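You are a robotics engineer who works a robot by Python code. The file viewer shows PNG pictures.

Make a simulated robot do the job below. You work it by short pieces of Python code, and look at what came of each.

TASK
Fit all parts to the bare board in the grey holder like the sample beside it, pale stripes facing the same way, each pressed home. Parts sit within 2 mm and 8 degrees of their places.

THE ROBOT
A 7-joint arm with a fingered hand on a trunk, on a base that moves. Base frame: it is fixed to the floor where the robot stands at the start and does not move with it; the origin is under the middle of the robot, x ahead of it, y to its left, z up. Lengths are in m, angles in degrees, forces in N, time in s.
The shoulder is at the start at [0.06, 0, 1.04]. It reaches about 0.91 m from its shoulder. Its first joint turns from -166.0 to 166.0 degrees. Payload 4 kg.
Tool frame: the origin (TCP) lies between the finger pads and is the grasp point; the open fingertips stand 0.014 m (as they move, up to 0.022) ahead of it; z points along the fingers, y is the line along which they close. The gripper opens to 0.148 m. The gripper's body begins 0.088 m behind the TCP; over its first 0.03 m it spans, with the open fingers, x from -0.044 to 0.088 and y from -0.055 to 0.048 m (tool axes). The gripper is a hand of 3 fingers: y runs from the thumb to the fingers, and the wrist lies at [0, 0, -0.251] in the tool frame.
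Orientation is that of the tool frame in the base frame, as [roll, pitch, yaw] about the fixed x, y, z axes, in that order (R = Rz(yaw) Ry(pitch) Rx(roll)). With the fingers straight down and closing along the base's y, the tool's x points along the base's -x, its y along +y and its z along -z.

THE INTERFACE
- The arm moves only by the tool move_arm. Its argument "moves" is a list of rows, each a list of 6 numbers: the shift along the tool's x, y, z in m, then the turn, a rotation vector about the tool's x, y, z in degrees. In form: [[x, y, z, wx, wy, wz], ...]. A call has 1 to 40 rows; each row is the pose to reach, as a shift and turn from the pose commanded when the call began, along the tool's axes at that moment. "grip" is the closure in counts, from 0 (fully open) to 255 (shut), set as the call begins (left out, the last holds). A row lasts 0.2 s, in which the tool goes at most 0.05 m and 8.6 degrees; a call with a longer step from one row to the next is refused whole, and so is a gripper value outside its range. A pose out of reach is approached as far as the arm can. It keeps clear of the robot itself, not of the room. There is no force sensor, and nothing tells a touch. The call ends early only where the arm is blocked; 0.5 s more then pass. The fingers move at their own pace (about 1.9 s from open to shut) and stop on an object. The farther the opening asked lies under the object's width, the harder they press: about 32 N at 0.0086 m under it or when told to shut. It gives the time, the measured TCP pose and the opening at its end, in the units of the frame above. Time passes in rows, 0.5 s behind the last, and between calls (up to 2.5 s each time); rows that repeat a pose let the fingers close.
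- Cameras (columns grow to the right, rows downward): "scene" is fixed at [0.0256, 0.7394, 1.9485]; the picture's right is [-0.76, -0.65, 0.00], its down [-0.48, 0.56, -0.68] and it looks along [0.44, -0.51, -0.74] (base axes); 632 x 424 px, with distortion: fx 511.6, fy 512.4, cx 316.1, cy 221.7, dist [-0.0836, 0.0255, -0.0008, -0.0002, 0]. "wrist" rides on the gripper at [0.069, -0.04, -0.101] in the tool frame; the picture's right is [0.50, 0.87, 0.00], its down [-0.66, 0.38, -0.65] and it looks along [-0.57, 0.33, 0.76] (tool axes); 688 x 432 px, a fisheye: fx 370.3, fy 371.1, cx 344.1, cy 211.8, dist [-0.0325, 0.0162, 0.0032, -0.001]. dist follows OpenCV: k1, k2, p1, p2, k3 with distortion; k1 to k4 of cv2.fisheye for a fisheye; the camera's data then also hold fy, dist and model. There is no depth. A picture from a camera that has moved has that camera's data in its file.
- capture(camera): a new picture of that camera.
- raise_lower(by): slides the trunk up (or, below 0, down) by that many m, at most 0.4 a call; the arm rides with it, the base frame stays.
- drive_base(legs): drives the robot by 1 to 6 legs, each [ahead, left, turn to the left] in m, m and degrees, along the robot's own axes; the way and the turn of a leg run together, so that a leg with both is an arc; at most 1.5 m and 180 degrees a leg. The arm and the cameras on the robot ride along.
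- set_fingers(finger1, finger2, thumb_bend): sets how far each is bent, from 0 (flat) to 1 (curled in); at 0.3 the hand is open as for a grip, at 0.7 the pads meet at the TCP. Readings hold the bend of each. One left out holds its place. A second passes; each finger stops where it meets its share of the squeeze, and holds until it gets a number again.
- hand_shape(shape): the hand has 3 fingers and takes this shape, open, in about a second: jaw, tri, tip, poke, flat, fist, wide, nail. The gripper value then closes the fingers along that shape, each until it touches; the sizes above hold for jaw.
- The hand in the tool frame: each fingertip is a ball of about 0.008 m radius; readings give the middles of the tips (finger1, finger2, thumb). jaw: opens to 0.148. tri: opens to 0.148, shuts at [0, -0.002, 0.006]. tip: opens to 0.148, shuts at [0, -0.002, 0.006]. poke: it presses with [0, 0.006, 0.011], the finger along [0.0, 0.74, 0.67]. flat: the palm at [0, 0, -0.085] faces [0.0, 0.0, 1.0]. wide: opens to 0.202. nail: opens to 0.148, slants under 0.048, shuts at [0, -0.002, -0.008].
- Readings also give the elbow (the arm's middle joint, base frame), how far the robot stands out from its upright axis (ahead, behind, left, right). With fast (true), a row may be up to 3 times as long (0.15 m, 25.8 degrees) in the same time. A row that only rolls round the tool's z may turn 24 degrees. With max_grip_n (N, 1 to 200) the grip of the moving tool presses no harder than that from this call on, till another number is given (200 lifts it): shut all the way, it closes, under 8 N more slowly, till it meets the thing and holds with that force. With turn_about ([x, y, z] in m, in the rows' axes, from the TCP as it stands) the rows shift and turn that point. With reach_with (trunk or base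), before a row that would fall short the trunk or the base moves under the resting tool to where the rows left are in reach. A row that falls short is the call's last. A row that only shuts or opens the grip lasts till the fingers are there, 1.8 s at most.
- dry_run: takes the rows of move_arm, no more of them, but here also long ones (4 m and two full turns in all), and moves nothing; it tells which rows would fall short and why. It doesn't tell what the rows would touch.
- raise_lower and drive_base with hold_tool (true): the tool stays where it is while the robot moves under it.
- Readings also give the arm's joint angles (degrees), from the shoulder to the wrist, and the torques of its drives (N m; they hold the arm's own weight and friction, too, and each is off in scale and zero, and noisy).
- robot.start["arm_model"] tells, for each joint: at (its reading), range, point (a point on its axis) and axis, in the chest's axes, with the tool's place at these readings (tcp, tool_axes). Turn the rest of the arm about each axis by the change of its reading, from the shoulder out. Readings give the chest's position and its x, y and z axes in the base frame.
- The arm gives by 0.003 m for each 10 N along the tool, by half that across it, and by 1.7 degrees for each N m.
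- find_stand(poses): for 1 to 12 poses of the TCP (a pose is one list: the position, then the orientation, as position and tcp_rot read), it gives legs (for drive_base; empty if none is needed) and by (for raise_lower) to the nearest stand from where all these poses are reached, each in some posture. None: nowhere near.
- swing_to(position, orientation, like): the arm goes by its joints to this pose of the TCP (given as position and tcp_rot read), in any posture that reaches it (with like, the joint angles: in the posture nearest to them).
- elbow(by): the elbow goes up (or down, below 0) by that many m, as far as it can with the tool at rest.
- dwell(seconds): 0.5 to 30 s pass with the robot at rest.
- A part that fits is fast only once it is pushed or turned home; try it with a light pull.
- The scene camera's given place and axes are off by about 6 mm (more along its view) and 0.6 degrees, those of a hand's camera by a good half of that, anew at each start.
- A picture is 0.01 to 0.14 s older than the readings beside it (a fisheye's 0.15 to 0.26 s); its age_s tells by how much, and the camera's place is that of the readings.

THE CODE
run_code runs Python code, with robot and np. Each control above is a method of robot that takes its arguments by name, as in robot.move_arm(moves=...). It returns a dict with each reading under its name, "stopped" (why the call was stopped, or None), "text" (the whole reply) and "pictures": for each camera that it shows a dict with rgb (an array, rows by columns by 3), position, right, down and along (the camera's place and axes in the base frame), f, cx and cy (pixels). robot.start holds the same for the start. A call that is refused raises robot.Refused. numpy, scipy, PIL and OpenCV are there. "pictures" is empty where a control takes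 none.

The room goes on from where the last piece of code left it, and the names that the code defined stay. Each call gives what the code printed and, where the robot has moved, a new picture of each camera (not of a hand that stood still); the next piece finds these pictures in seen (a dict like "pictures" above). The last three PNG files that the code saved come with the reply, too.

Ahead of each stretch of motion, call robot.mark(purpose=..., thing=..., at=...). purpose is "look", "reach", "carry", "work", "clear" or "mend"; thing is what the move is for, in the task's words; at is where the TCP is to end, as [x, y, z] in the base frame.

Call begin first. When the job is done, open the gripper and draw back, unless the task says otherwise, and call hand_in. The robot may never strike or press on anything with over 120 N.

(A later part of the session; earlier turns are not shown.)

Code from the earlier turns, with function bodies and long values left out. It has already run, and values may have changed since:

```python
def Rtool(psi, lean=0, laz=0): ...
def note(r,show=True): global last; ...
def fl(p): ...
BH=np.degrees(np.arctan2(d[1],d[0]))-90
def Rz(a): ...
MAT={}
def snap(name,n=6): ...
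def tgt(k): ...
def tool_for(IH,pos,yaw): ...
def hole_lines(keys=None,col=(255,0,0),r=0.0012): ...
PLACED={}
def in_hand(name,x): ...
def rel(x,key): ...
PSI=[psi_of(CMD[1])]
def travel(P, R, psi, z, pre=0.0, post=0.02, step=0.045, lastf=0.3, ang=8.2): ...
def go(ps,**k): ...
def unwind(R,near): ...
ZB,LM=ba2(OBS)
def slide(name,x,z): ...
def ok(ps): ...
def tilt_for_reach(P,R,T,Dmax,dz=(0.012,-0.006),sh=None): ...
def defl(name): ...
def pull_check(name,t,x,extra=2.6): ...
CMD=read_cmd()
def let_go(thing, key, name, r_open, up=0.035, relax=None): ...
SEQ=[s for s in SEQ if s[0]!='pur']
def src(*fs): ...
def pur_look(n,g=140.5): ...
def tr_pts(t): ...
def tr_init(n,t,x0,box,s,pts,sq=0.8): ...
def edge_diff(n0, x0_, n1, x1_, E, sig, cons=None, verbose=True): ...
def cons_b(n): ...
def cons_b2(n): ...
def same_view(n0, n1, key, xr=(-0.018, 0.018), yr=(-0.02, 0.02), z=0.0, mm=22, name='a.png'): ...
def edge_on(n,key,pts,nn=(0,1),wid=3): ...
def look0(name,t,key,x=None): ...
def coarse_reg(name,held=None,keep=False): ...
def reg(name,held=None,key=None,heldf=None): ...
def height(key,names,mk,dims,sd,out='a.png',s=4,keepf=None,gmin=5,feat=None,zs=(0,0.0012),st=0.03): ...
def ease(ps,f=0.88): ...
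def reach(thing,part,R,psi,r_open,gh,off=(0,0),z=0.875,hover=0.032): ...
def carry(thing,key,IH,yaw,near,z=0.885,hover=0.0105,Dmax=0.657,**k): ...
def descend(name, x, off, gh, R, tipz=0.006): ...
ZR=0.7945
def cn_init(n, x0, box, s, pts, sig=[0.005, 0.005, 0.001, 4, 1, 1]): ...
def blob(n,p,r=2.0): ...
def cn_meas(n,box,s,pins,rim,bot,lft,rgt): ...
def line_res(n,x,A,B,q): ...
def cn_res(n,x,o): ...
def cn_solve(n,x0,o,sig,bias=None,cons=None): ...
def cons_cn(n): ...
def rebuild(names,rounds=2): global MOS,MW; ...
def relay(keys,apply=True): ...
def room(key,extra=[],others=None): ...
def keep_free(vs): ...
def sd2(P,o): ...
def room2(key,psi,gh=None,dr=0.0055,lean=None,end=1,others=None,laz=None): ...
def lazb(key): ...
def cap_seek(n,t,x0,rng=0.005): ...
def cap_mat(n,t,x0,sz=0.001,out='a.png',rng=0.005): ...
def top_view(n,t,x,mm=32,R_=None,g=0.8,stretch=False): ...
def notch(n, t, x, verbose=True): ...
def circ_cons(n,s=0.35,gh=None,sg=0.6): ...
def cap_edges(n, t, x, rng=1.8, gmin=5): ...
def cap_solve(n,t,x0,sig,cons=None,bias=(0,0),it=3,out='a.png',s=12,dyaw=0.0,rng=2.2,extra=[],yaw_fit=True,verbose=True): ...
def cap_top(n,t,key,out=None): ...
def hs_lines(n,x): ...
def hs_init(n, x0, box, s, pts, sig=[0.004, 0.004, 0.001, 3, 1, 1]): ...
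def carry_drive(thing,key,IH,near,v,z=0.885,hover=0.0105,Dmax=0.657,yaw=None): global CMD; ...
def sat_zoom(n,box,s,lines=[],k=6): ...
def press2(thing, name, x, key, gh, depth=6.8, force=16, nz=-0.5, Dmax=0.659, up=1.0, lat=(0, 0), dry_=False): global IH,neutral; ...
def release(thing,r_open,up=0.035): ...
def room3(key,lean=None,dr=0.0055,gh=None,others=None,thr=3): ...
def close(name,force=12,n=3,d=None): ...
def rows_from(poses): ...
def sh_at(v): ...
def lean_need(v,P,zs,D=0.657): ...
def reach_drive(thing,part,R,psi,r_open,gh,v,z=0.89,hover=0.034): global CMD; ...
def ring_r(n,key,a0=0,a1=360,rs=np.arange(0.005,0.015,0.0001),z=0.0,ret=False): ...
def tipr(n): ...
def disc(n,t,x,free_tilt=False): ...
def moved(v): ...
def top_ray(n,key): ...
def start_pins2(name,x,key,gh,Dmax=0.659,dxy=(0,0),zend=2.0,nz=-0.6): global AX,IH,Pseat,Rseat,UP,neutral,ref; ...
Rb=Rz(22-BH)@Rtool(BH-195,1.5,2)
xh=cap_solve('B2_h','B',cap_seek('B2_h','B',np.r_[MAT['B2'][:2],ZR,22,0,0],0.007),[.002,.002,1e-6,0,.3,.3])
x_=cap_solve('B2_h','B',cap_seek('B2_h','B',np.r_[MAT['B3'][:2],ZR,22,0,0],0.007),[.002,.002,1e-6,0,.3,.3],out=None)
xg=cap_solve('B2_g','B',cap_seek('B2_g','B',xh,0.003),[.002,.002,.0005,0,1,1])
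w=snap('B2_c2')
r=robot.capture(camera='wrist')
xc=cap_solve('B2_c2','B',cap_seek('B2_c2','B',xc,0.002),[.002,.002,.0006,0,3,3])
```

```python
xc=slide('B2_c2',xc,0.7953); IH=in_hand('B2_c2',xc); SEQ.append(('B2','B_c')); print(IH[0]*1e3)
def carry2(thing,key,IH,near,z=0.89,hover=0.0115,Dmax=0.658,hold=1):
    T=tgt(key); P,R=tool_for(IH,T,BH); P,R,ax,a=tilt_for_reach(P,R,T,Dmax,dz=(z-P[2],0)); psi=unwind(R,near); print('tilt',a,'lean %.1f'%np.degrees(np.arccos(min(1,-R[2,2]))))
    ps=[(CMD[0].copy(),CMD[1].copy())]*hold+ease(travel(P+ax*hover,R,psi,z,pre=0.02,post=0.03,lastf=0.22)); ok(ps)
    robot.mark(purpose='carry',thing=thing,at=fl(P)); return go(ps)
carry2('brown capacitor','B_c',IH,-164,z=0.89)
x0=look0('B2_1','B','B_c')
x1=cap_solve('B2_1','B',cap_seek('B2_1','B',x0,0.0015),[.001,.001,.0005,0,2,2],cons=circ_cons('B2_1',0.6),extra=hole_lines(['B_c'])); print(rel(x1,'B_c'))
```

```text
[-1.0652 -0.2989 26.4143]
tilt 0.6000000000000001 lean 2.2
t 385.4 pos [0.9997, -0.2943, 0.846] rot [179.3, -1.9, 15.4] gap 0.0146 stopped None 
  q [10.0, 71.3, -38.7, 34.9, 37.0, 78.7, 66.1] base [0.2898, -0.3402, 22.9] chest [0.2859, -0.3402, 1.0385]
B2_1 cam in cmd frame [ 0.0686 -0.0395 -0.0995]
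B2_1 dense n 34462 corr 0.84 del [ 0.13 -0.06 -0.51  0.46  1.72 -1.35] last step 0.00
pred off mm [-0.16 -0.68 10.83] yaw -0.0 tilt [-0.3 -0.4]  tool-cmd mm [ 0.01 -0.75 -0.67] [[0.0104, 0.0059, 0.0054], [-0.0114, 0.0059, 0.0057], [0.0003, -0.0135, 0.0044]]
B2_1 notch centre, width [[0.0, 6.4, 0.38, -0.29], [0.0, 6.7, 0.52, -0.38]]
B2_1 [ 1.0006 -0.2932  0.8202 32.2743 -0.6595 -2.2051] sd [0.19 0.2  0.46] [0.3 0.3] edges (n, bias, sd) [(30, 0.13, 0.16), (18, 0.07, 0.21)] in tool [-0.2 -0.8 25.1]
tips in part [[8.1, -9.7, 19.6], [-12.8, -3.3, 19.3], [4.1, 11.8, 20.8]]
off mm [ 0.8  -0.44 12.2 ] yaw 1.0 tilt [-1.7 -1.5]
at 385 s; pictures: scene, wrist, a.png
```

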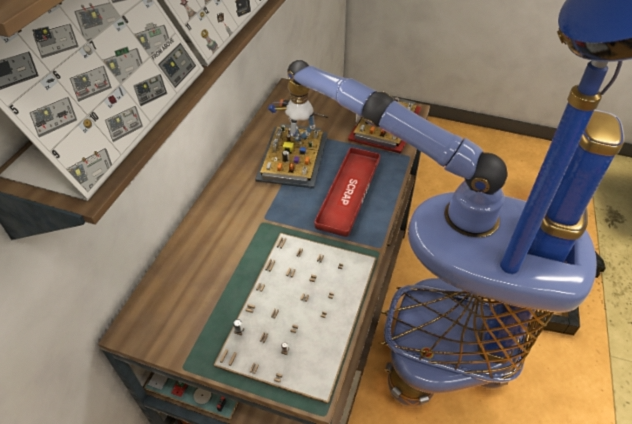

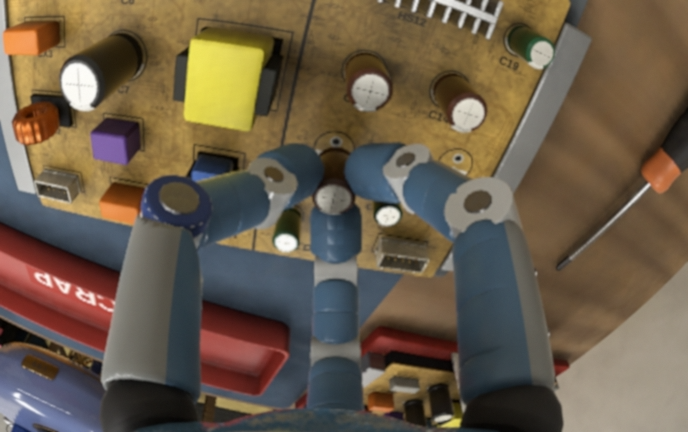

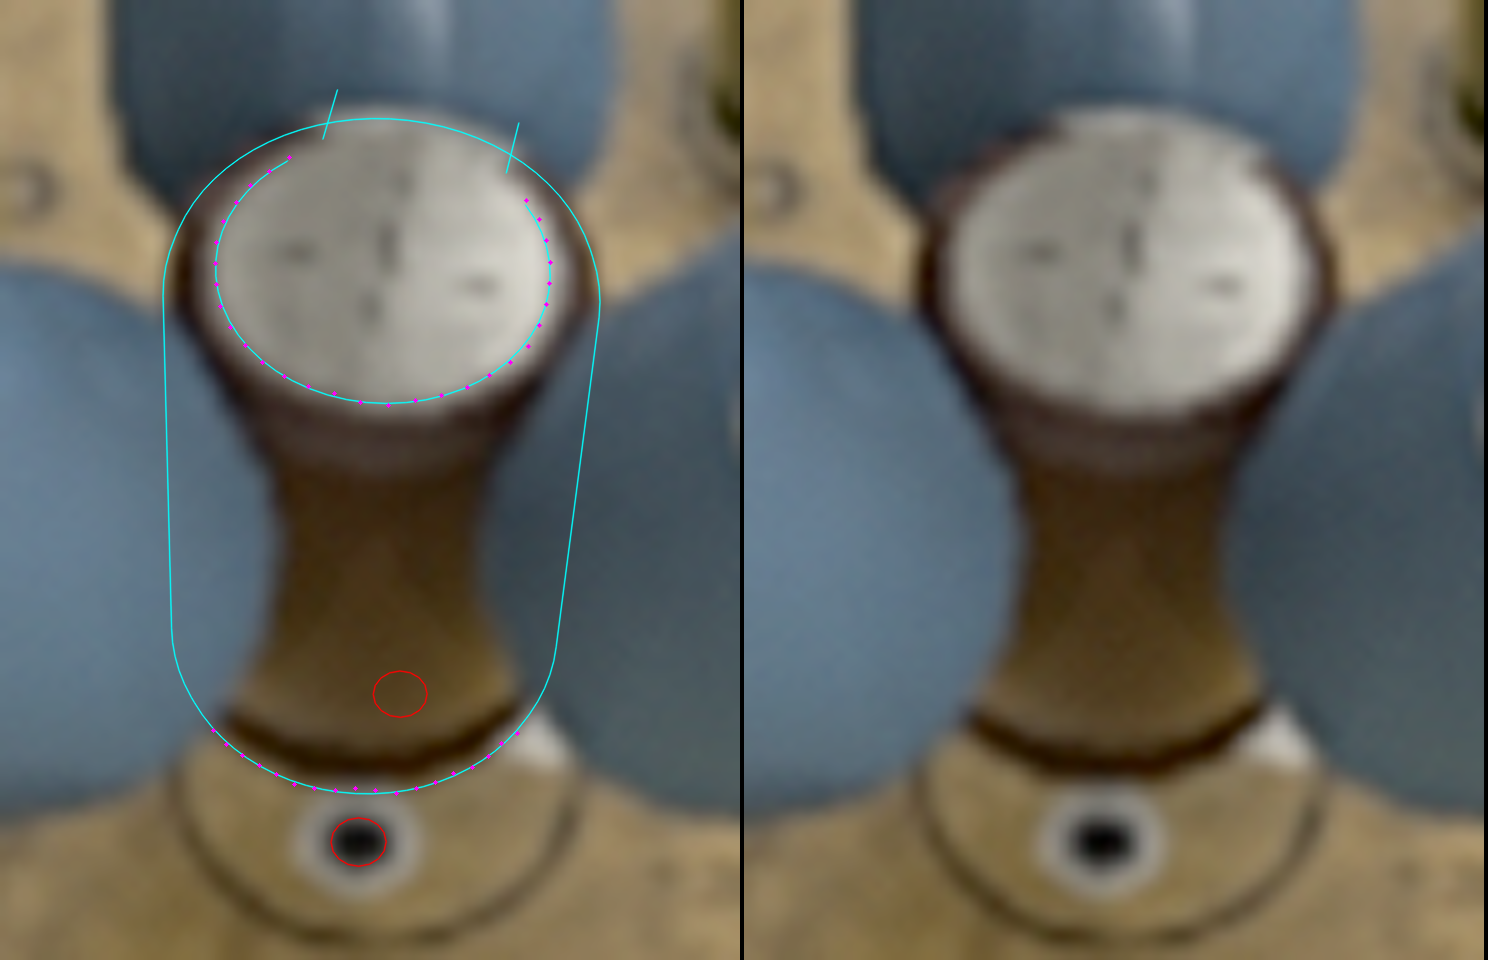

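```python
for k in('K_near','B_a','B_b','G_far','G_near'): print(k,np.round(top_ray('B2_1',k)[:2],2).tolist())
x1=slide('B2_1',x1,x1[2]-0.0006); print(rel(x1,'B_c'))
start_pins2('B2_1',x1,'B_c',0.020)
x0=look0('B2_2','B','B_c'); defl('B2_2')
x2=cap_solve('B2_2','B',x0,[.001,.001,.0004,0,2,2],cons=circ_cons('B2_2',0.6),extra=hole_lines(['B_c'])); print(rel(x2,'B_c'))
```

```text
K_near [[-0.17, 0.53], [-0.46, 0.75]]
B_a [[0.35, -0.16], [-0.33, -0.19]]
B_b [[0.11, -0.11], [-0.32, -0.5]]
G_far [[-0.21, -0.32], [-0.05, -0.66]]
G_near [[0.27, -0.17], [-0.97, -0.05]]
off mm [ 0.44 -0.53 11.6 ] yaw 1.0 tilt [-1.7 -1.5]
part tilt for reach 0.6 hand lean 0.9
t 386.9 pos [0.9999, -0.2942, 0.8374] rot [-179.7, -0.8, 14.4] gap 0.014 stopped None 
  q [11.8, 74.0, -38.1, 29.8, 37.3, 81.4, 68.3] base [0.2898, -0.3402, 22.9] chest [0.2856, -0.3402, 1.0385]
B2_2 cam in cmd frame [ 0.0681 -0.0392 -0.1028]
B2_2 dense n 32319 corr 0.80 del [-0.71 -1.2   0.4   0.67 -0.21 -0.37] last step 0.01
pred off mm [-0.15  0.04  3.7 ] yaw 0.0 tilt [-0.6 -0.7]  tool-cmd mm [-0.25 -0.54  1.11] [[0.0104, 0.0059, 0.0054], [-0.0114, 0.0059, 0.0057], [0.0003, -0.0135, 0.0044]]
defl [-0.26  0.2   1.71] F [ 0.3  0.3 -4.5]
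B2_2 TCP over board 29.4 tip centres [24.1 23.5 25. ]
B2_2 notch centre, width [[-0.25, 6.35, 0.38, -0.45], [0.25, 6.65, 0.63, -0.52]]
B2_2 [ 0.9997 -0.2931  0.8124 30.0518 -0.6144 -0.3141] sd [0.2  0.19 0.45] [0.3 0.3] edges (n, bias, sd) [(30, 0.14, 0.17), (17, 0.01, 0.21)] in tool [-0.3 -0.7 24.9]
tips in part [[8.2, -9.5, 19.6], [-12.7, -3.6, 19.0], [3.7, 11.9, 20.8]]
off mm [0.04 0.09 4.43] yaw -1.2 tilt [-0.7  0.1]
at 387 s; pictures: scene, wrist, a.png
```

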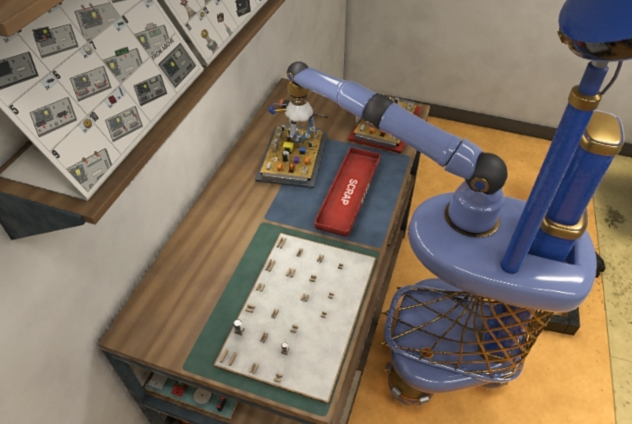

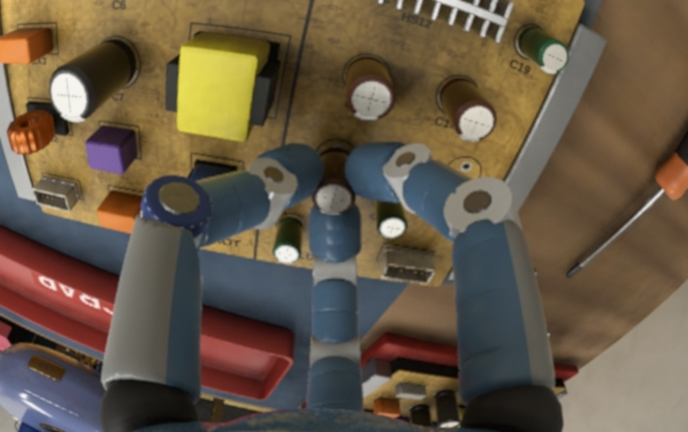

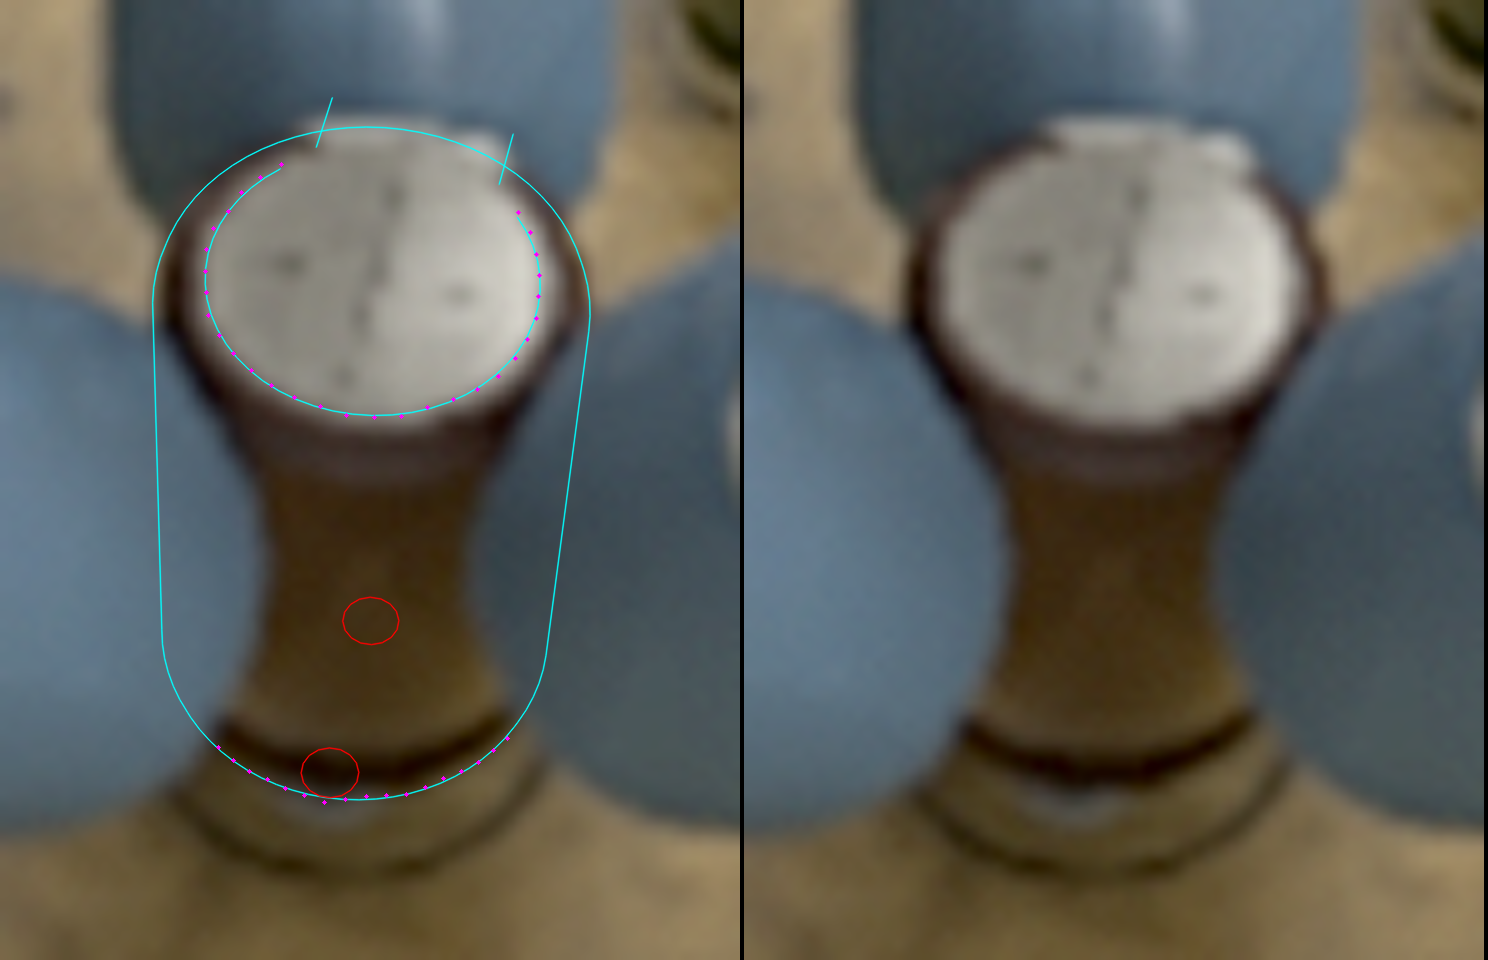

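```python
press2('brown capacitor','B2_2',slide('B2_2',x2,ZB+0.0042),'B_c',0.020,depth=7.4,force=18,Dmax=0.660)
x0=look0('B2_3','B','B_c'); defl('B2_3')
x3=cap_top('B2_3','B','B_c',out='a.png'); print(in_hand('B2_3',x3)[0]*1e3, x3[4:])
```

```text
left to the fingers 0.0 deg; turn 0.7; shift [ -0.19  -0.16 -10.01]
t 388.1 pos [1.0, -0.2939, 0.832] rot [-179.0, -0.8, 14.4] gap 0.0151 stopped None 
  q [12.7, 75.0, -37.5, 28.5, 37.7, 81.8, 68.4] base [0.2899, -0.3402, 22.9] chest [0.2867, -0.3399, 1.0386]
B2_3 cam in cmd frame [ 0.068  -0.0381 -0.1072]
B2_3 dense n 31180 corr 0.80 del [-1.31 -1.19  0.38  0.6   1.49  0.17] last step 0.00
pred off mm [-0.51  0.1  -1.8 ] yaw -1.4 tilt [ 0.2 -0.2]  tool-cmd mm [-0.58 -0.72  5.2 ] [[0.0104, 0.0059, 0.0054], [-0.0114, 0.0059, 0.0057], [0.0005, -0.0124, 0.0046]]
defl [-0.59  0.03  5.7 ] F [ -1.5   1.5 -11.6]
B2_3 TCP over board 23.4 tip centres [18.  17.4 19. ]
B2_3 foot [-0.2   0.02] top [-0.07  0.05]
[-0.1077 -0.6909 23.3717] [-0.208   0.2199]
at 388 s; pictures: scene, wrist, a.png
```

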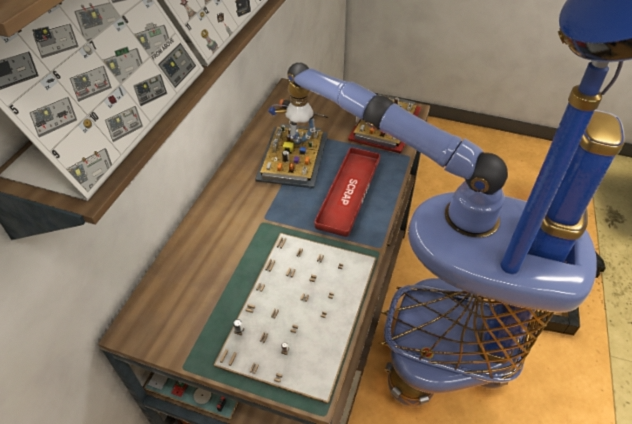

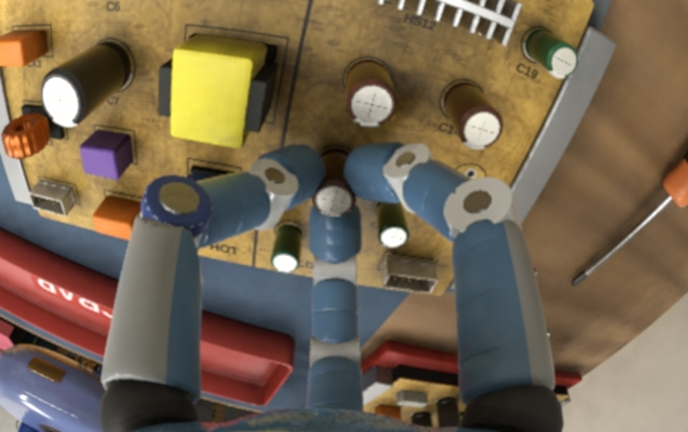

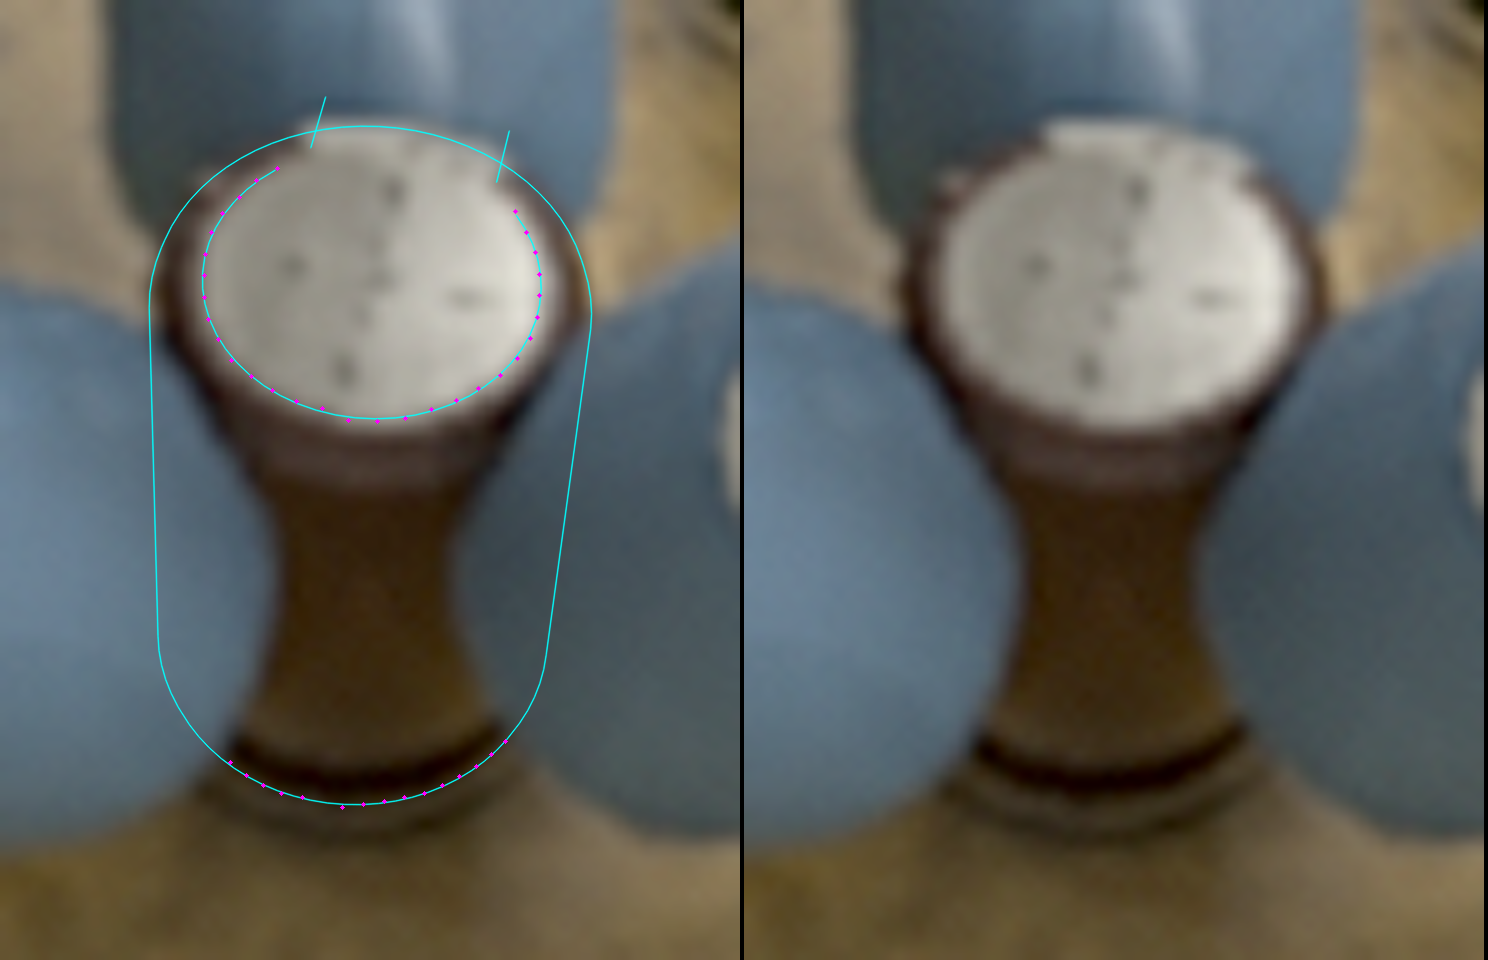

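```python
xs=np.r_[tgt('B_c'),BH,0,0]
rose,n=pull_check('B2_3','B',xs,extra=2.3)
xu=cap_top(n,'B','B_c',out='a.png'); print(np.round(top_ray(n,'B_c')[:2],2).tolist())
```

```text
B2_3u cam in cmd frame [ 0.0696 -0.0379 -0.0992]
B2_3u dense n 31114 corr 0.80 del [-1.77 -0.18  0.53  1.39 -0.06  1.77] last step 0.00
rose 0.74
defl [-0.3   0.02 -1.56] F [-0.6  1.4  0.1]
B2_3u TCP over board 24.1 tip centres [18.7 18.2 19.3]
B2_3u foot [-0.15 -0.13] top [-0.11  0.03]
[[-0.12, 0.03], [-0.76, -0.13]]
at 389 s; pictures: scene, wrist, a.png
```

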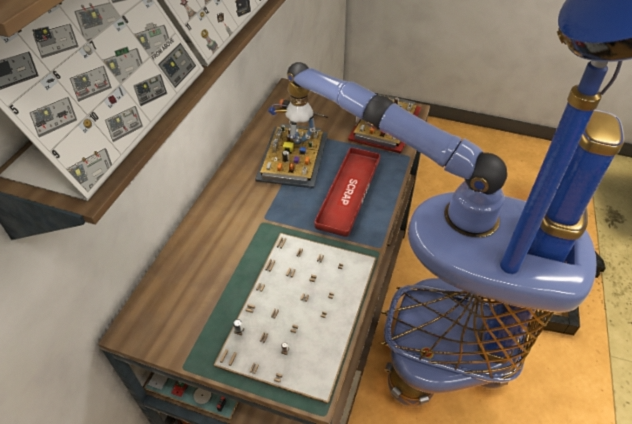

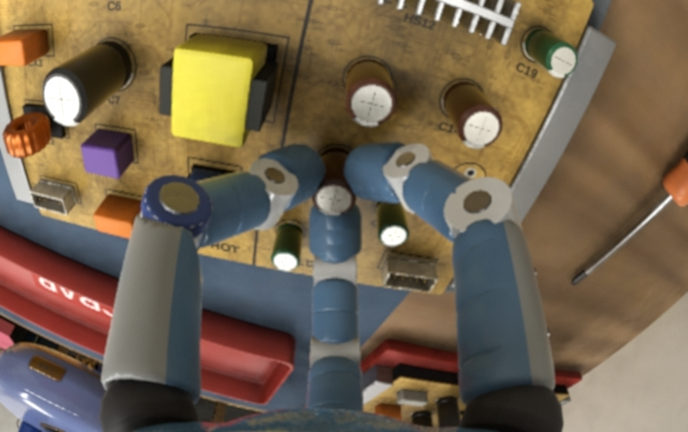

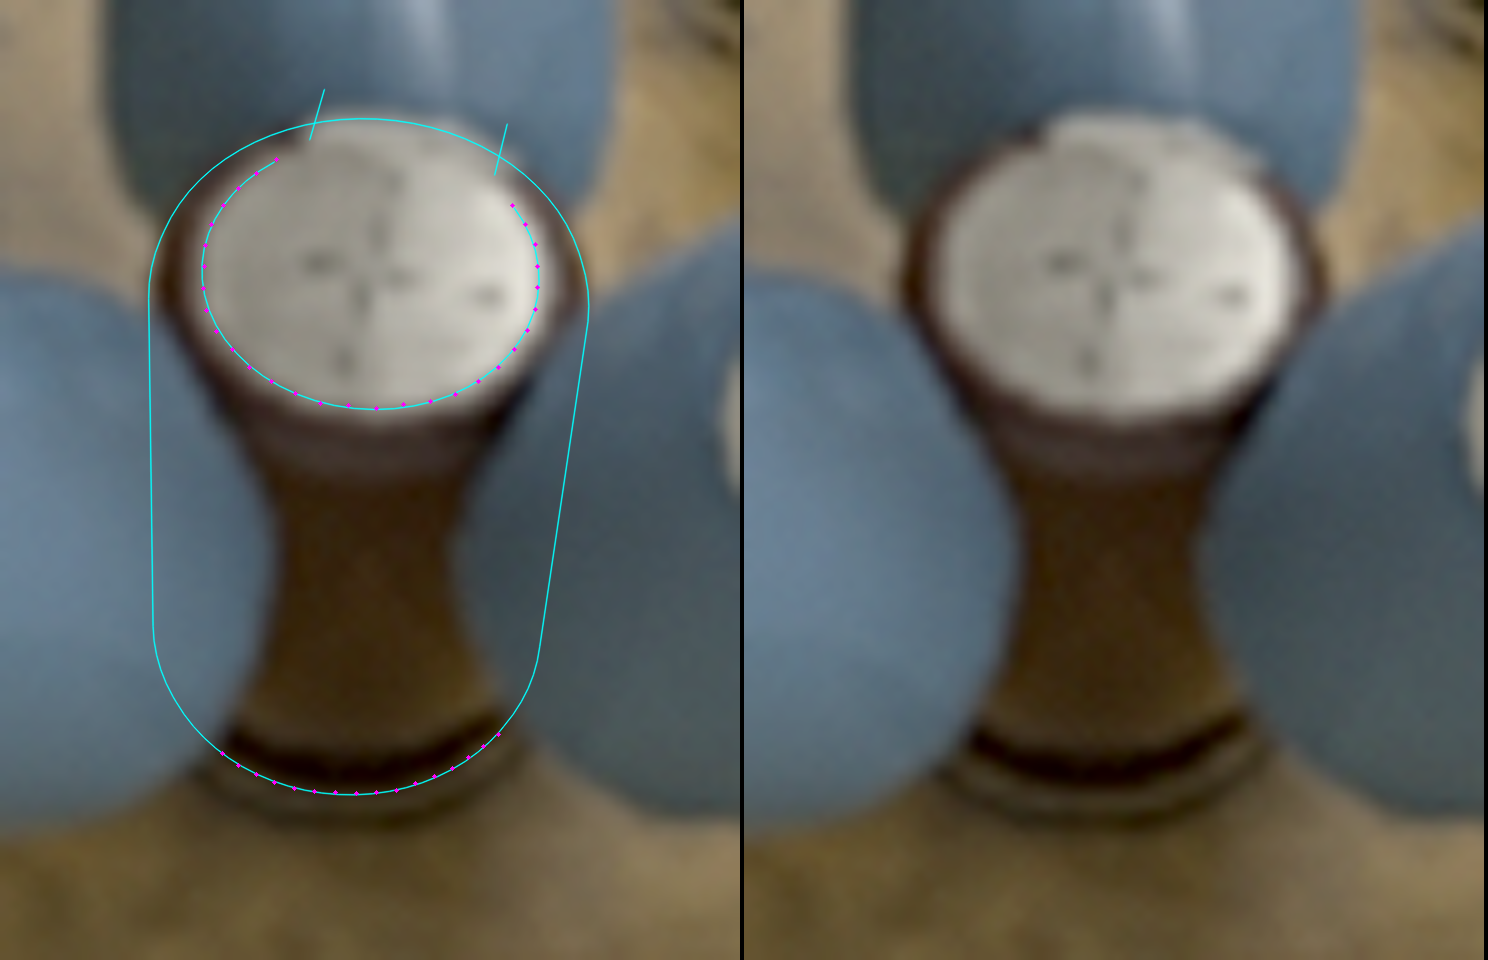

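```python
c_=room2('B_c',PSI[0]-BH-1,gh=0.018,dr=0.0053,lean=1.2,laz=0,others=list(PLACED)); print({k:round(v,1) for k,v in c_.items() if v<12},PSI[0]-BH)
assert min(c_.values())>2
m=let_go('brown capacitor','B_c','B2_3',0.018,up=0.042,relax=n)
cap_top(m,'B','B_c',out='a.png')
for k in('B_c','B_b','B_a','K_near'): print(k,np.round(top_ray(m,k)[:2],2).tolist())
room3('B_d',gh=0.019,lean=0.5,thr=7)
```

```text
{'G_near': 8.7, 'YEL': 2.6, 'G_mid': 8.4, 'B_a': 8.7, 'B_b': 4.8} -195.86842979087052
t 391.3 pos [0.9994, -0.2944, 0.8734] rot [-178.9, -2.2, 14.4] gap 0.019 stopped None 
  q [11.8, 70.0, -37.5, 31.6, 36.9, 82.7, 67.5] base [0.2898, -0.3402, 22.9] chest [0.2857, -0.3402, 1.0396]
B2_r cam in cmd frame [ 0.0684 -0.0398 -0.1005]
B2_r dense n 40632 corr 0.84 del [ 0.34 -0.4   1.44 -2.79 -0.44  0.82] last step 0.01
B2_r foot [ 0.11 -0.21] top [-0.06 -0.13]
B_c [[-0.07, -0.12], [-0.52, -0.1]]
B_b [[0.04, -0.1], [-0.25, -0.38]]
B_a [[0.28, -0.08], [-0.26, -0.12]]
K_near [[-0.24, 0.5], [-0.35, 0.63]]
B_d -205:7.8 -200:9.9 -195:11.9 -190:11.9 -185:10.1 -180:8.3 -80:9.4 -75:10.4 -70:8.3 40:9.4 45:10.4 50:8.3
at 391 s; pictures: scene, wrist, a.png
```

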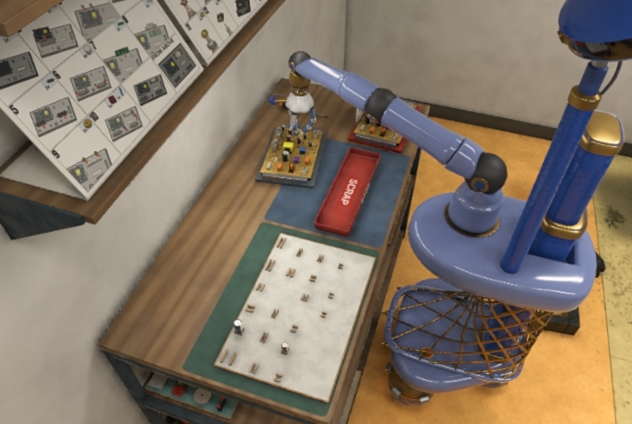

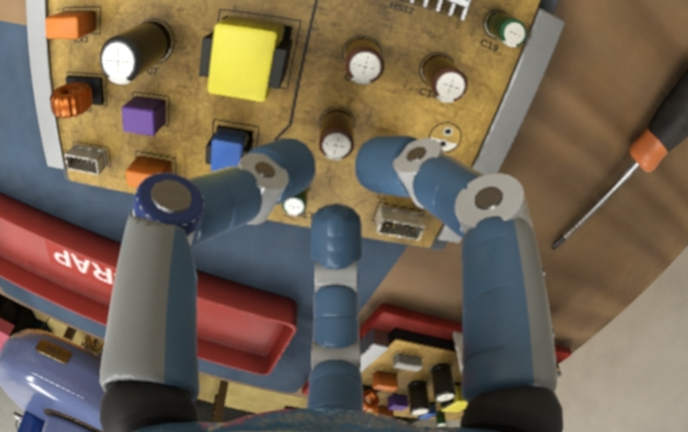

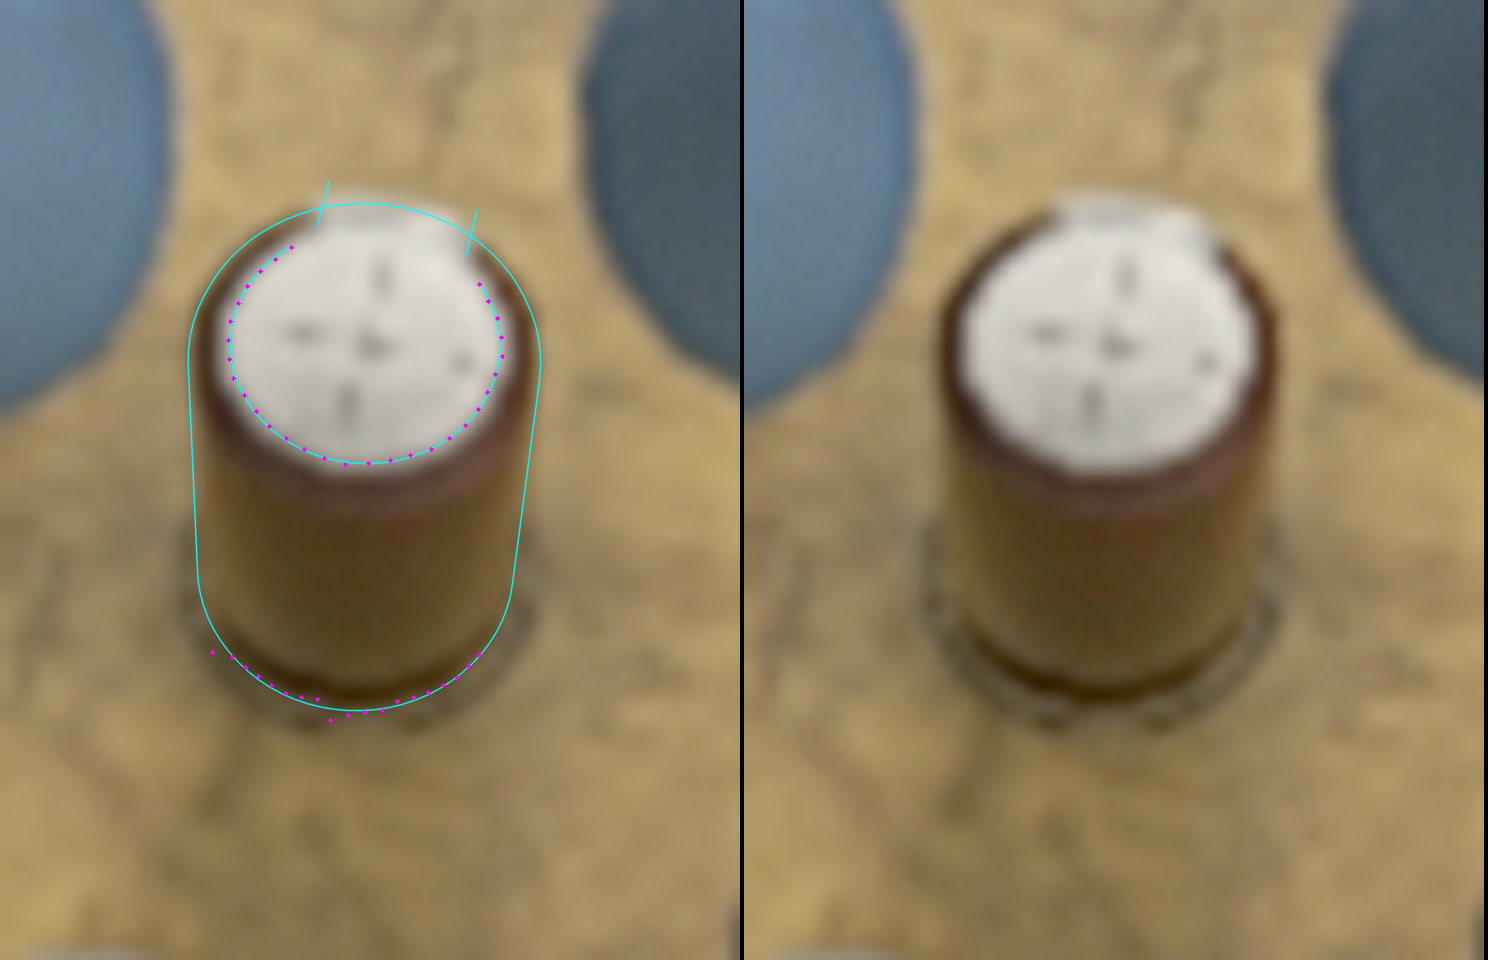

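```python
MAT['B3'][:2]=[0.4938,0.3220]
Rb=Rtool(-171,1.8,60); psiB=unwind(Rb,-171)
reach('brown capacitor','B3',Rb,psiB,0.022,0.0205,z=0.885,hover=0.028)
xh=cap_solve('B3_h','B',cap_seek('B3_h','B',np.r_[MAT['B3'][:2],ZR,22,0,0],0.007),[.002,.002,1e-6,0,.3,.3])
```

```text
t 396.0 pos [0.4935, 0.3218, 0.8505] rot [-178.6, -1.1, 9.0] gap 0.0272 stopped None 
  q [-65.1, 71.5, -40.7, 34.4, 38.5, 80.1, 147.0] base [0.2898, -0.3402, 22.9] chest [0.2865, -0.3395, 1.0378]
B3_h cam in cmd frame [ 0.0678 -0.0388 -0.1023]
B3_h notch centre, width [[-0.25, 6.65, 0.97, -1.07], [0.0, 6.9, 1.35, -1.24]]
B3_h [ 0.4925  0.3209  0.7945 22.      0.7132 -0.4979] sd [0.11 0.12 0.  ] [0.3 0.3] edges (n, bias, sd) [(30, 0.08, 0.14), (17, 0.13, 0.24)] in tool [-1.7  0.4 56.1]
tips in part [[18.1, -15.3, 50.4], [-20.1, -7.6, 49.7], [6.1, 21.5, 50.4]]
at 396 s; pictures: scene, wrist, a.png
```

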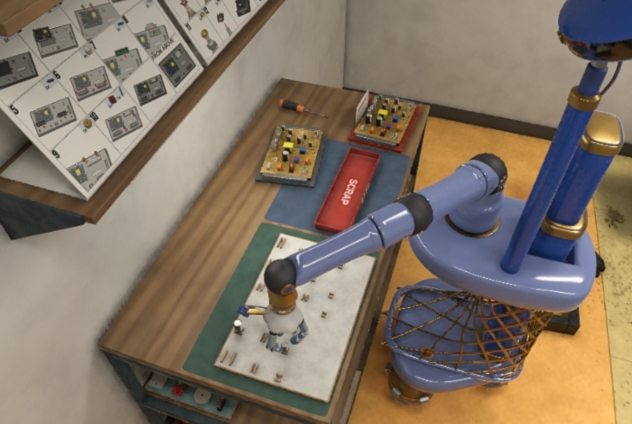

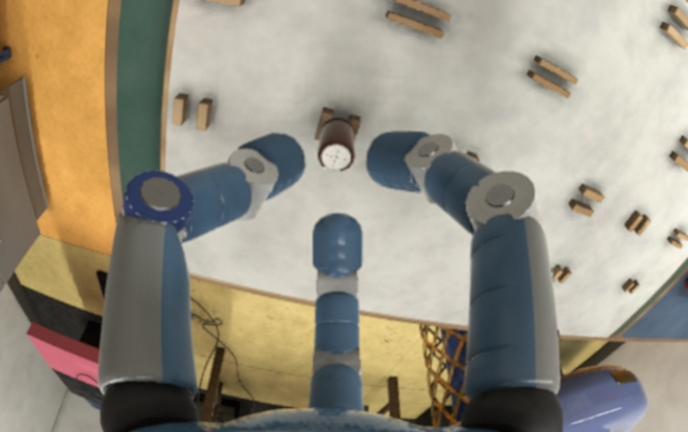

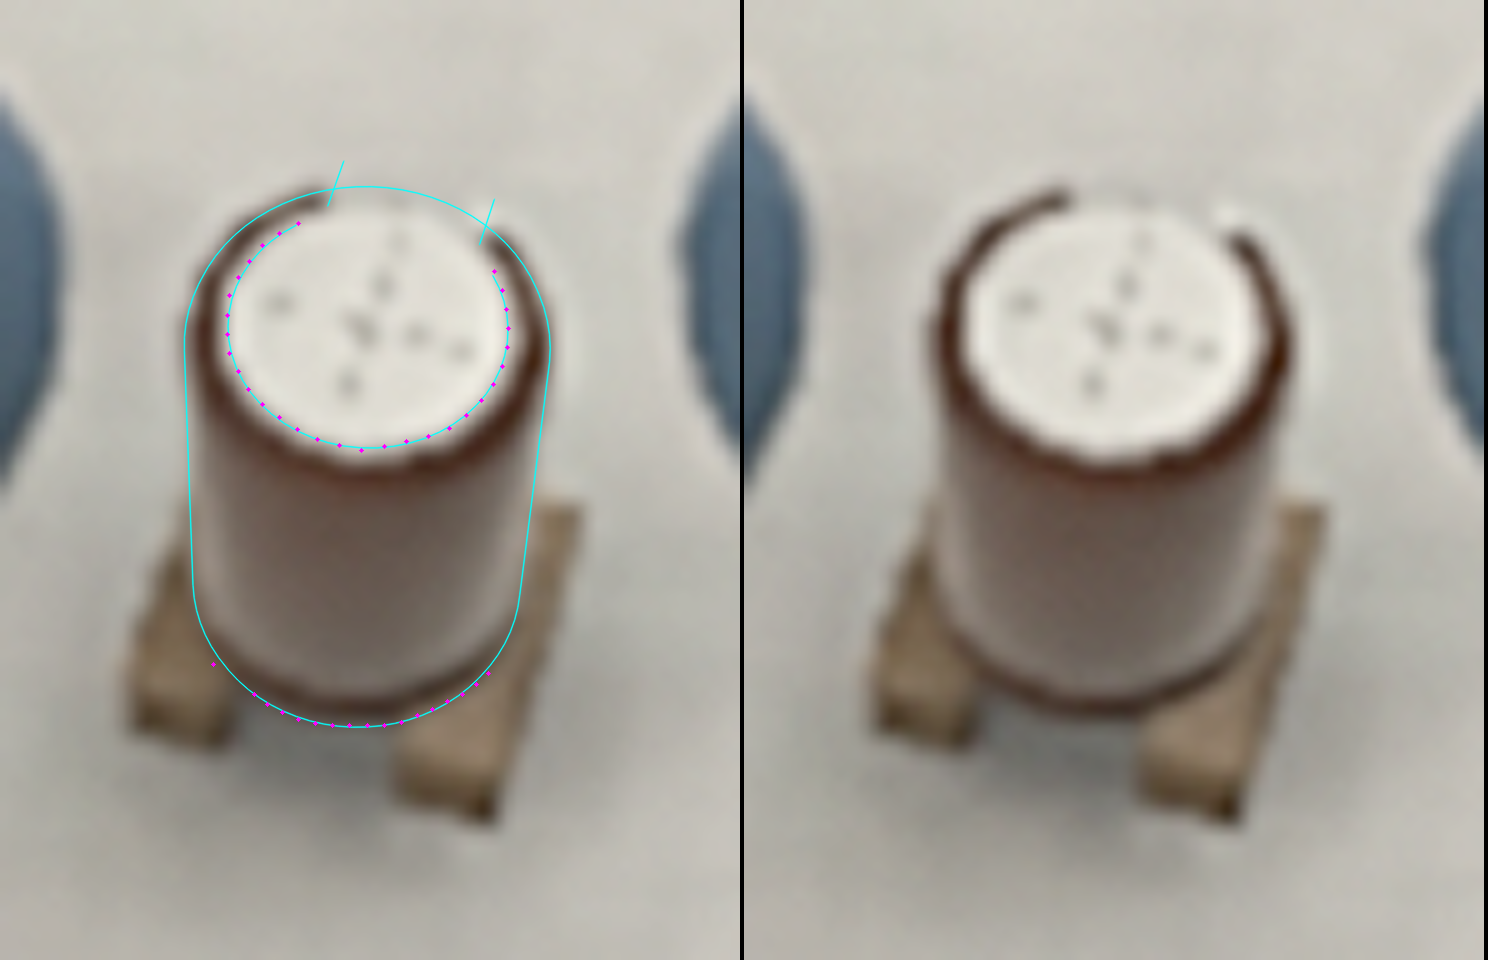

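```python
descend('B3_h',xh,(0,0),0.0208,Rb)
xg=cap_solve('B3_g','B',cap_seek('B3_g','B',xh,0.003),[.002,.002,.0005,0,1,1])
```

```text
correction mm [ -0.8   0.6 -29.3]
B3_g cam in cmd frame [ 0.0687 -0.0391 -0.0991]
B3_g notch centre, width [[0.0, 6.7, 1.59, -1.34], [0.5, 7.0, 1.6, -1.39]]
B3_g [ 0.4937  0.3217  0.7937 22.5     0.4132 -0.1111] sd [0.22 0.17 0.46] [0.2 0.3] edges (n, bias, sd) [(30, -0.02, 0.11), (15, -0.1, 0.5)] in tool [ 0.2  0.1 24.6]
tips in part [[16.3, -15.0, 19.0], [-21.8, -7.1, 18.0], [4.6, 21.9, 19.0]]
at 397 s; pictures: scene, wrist, a.png
```

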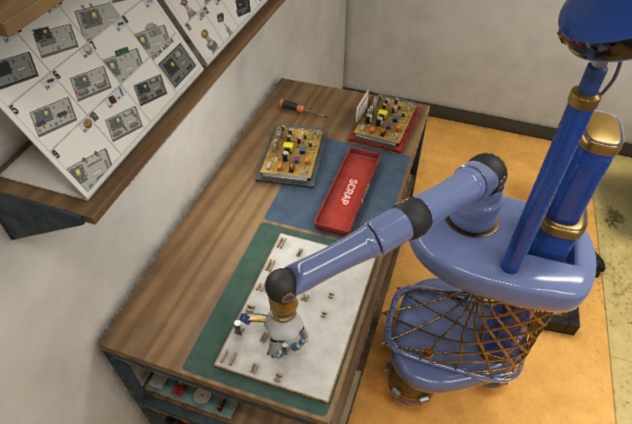

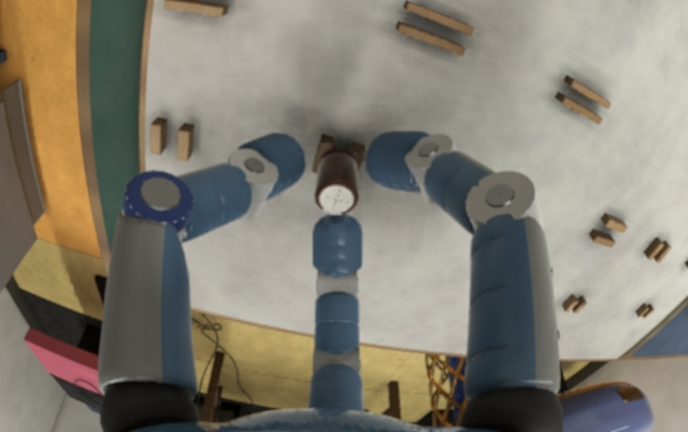

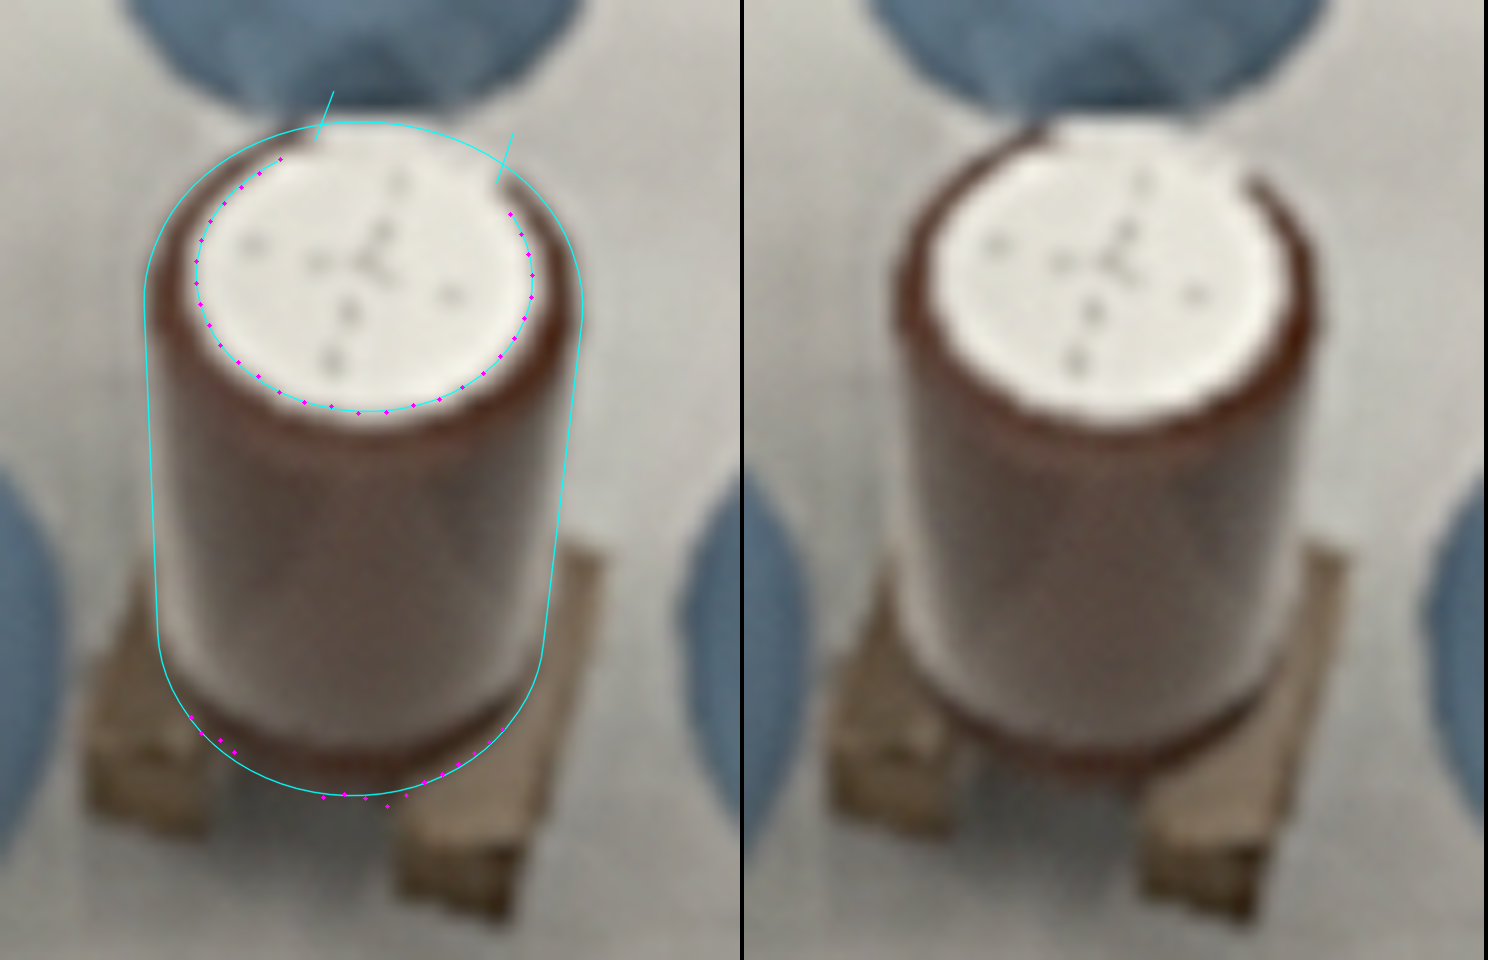

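```python
close('B3_c',force=12)
xc=cap_solve('B3_c','B',cap_seek('B3_c','B',xg,0.003),[.002,.002,.0004,0,3,3],cons=circ_cons('B3_c',0.6))
```

```text
t 398.8 pos [0.4933, 0.3219, 0.819] rot [-178.6, -1.1, 9.0] gap 0.0121 stopped None 
  q [-65.4, 73.5, -39.9, 35.8, 38.7, 76.8, 146.6] base [0.2899, -0.3402, 22.9] chest [0.2865, -0.3394, 1.0378]
B3_c cam in cmd frame [ 0.0687 -0.0391 -0.0993]
[[0.0093, 0.0058, 0.0051], [-0.0129, 0.0079, 0.005], [0.0, -0.0113, 0.0046]]
B3_c notch centre, width [[0.0, 6.89, 0.96, -1.13], [0.0, 7.11, 1.21, -1.37]]
B3_c [ 0.4914  0.3203  0.794  17.25    0.6294 -1.0836] sd [0.2  0.2  0.32] [0.4 0.4] edges (n, bias, sd) [(30, 0.06, 0.1), (11, -0.04, 0.16)] in tool [-2.3  1.2 24.4]
tips in part [[10.8, -6.5, 19.2], [-11.4, -5.4, 19.3], [4.1, 11.8, 20.0]]
at 399 s; pictures: scene, wrist, a.png
```

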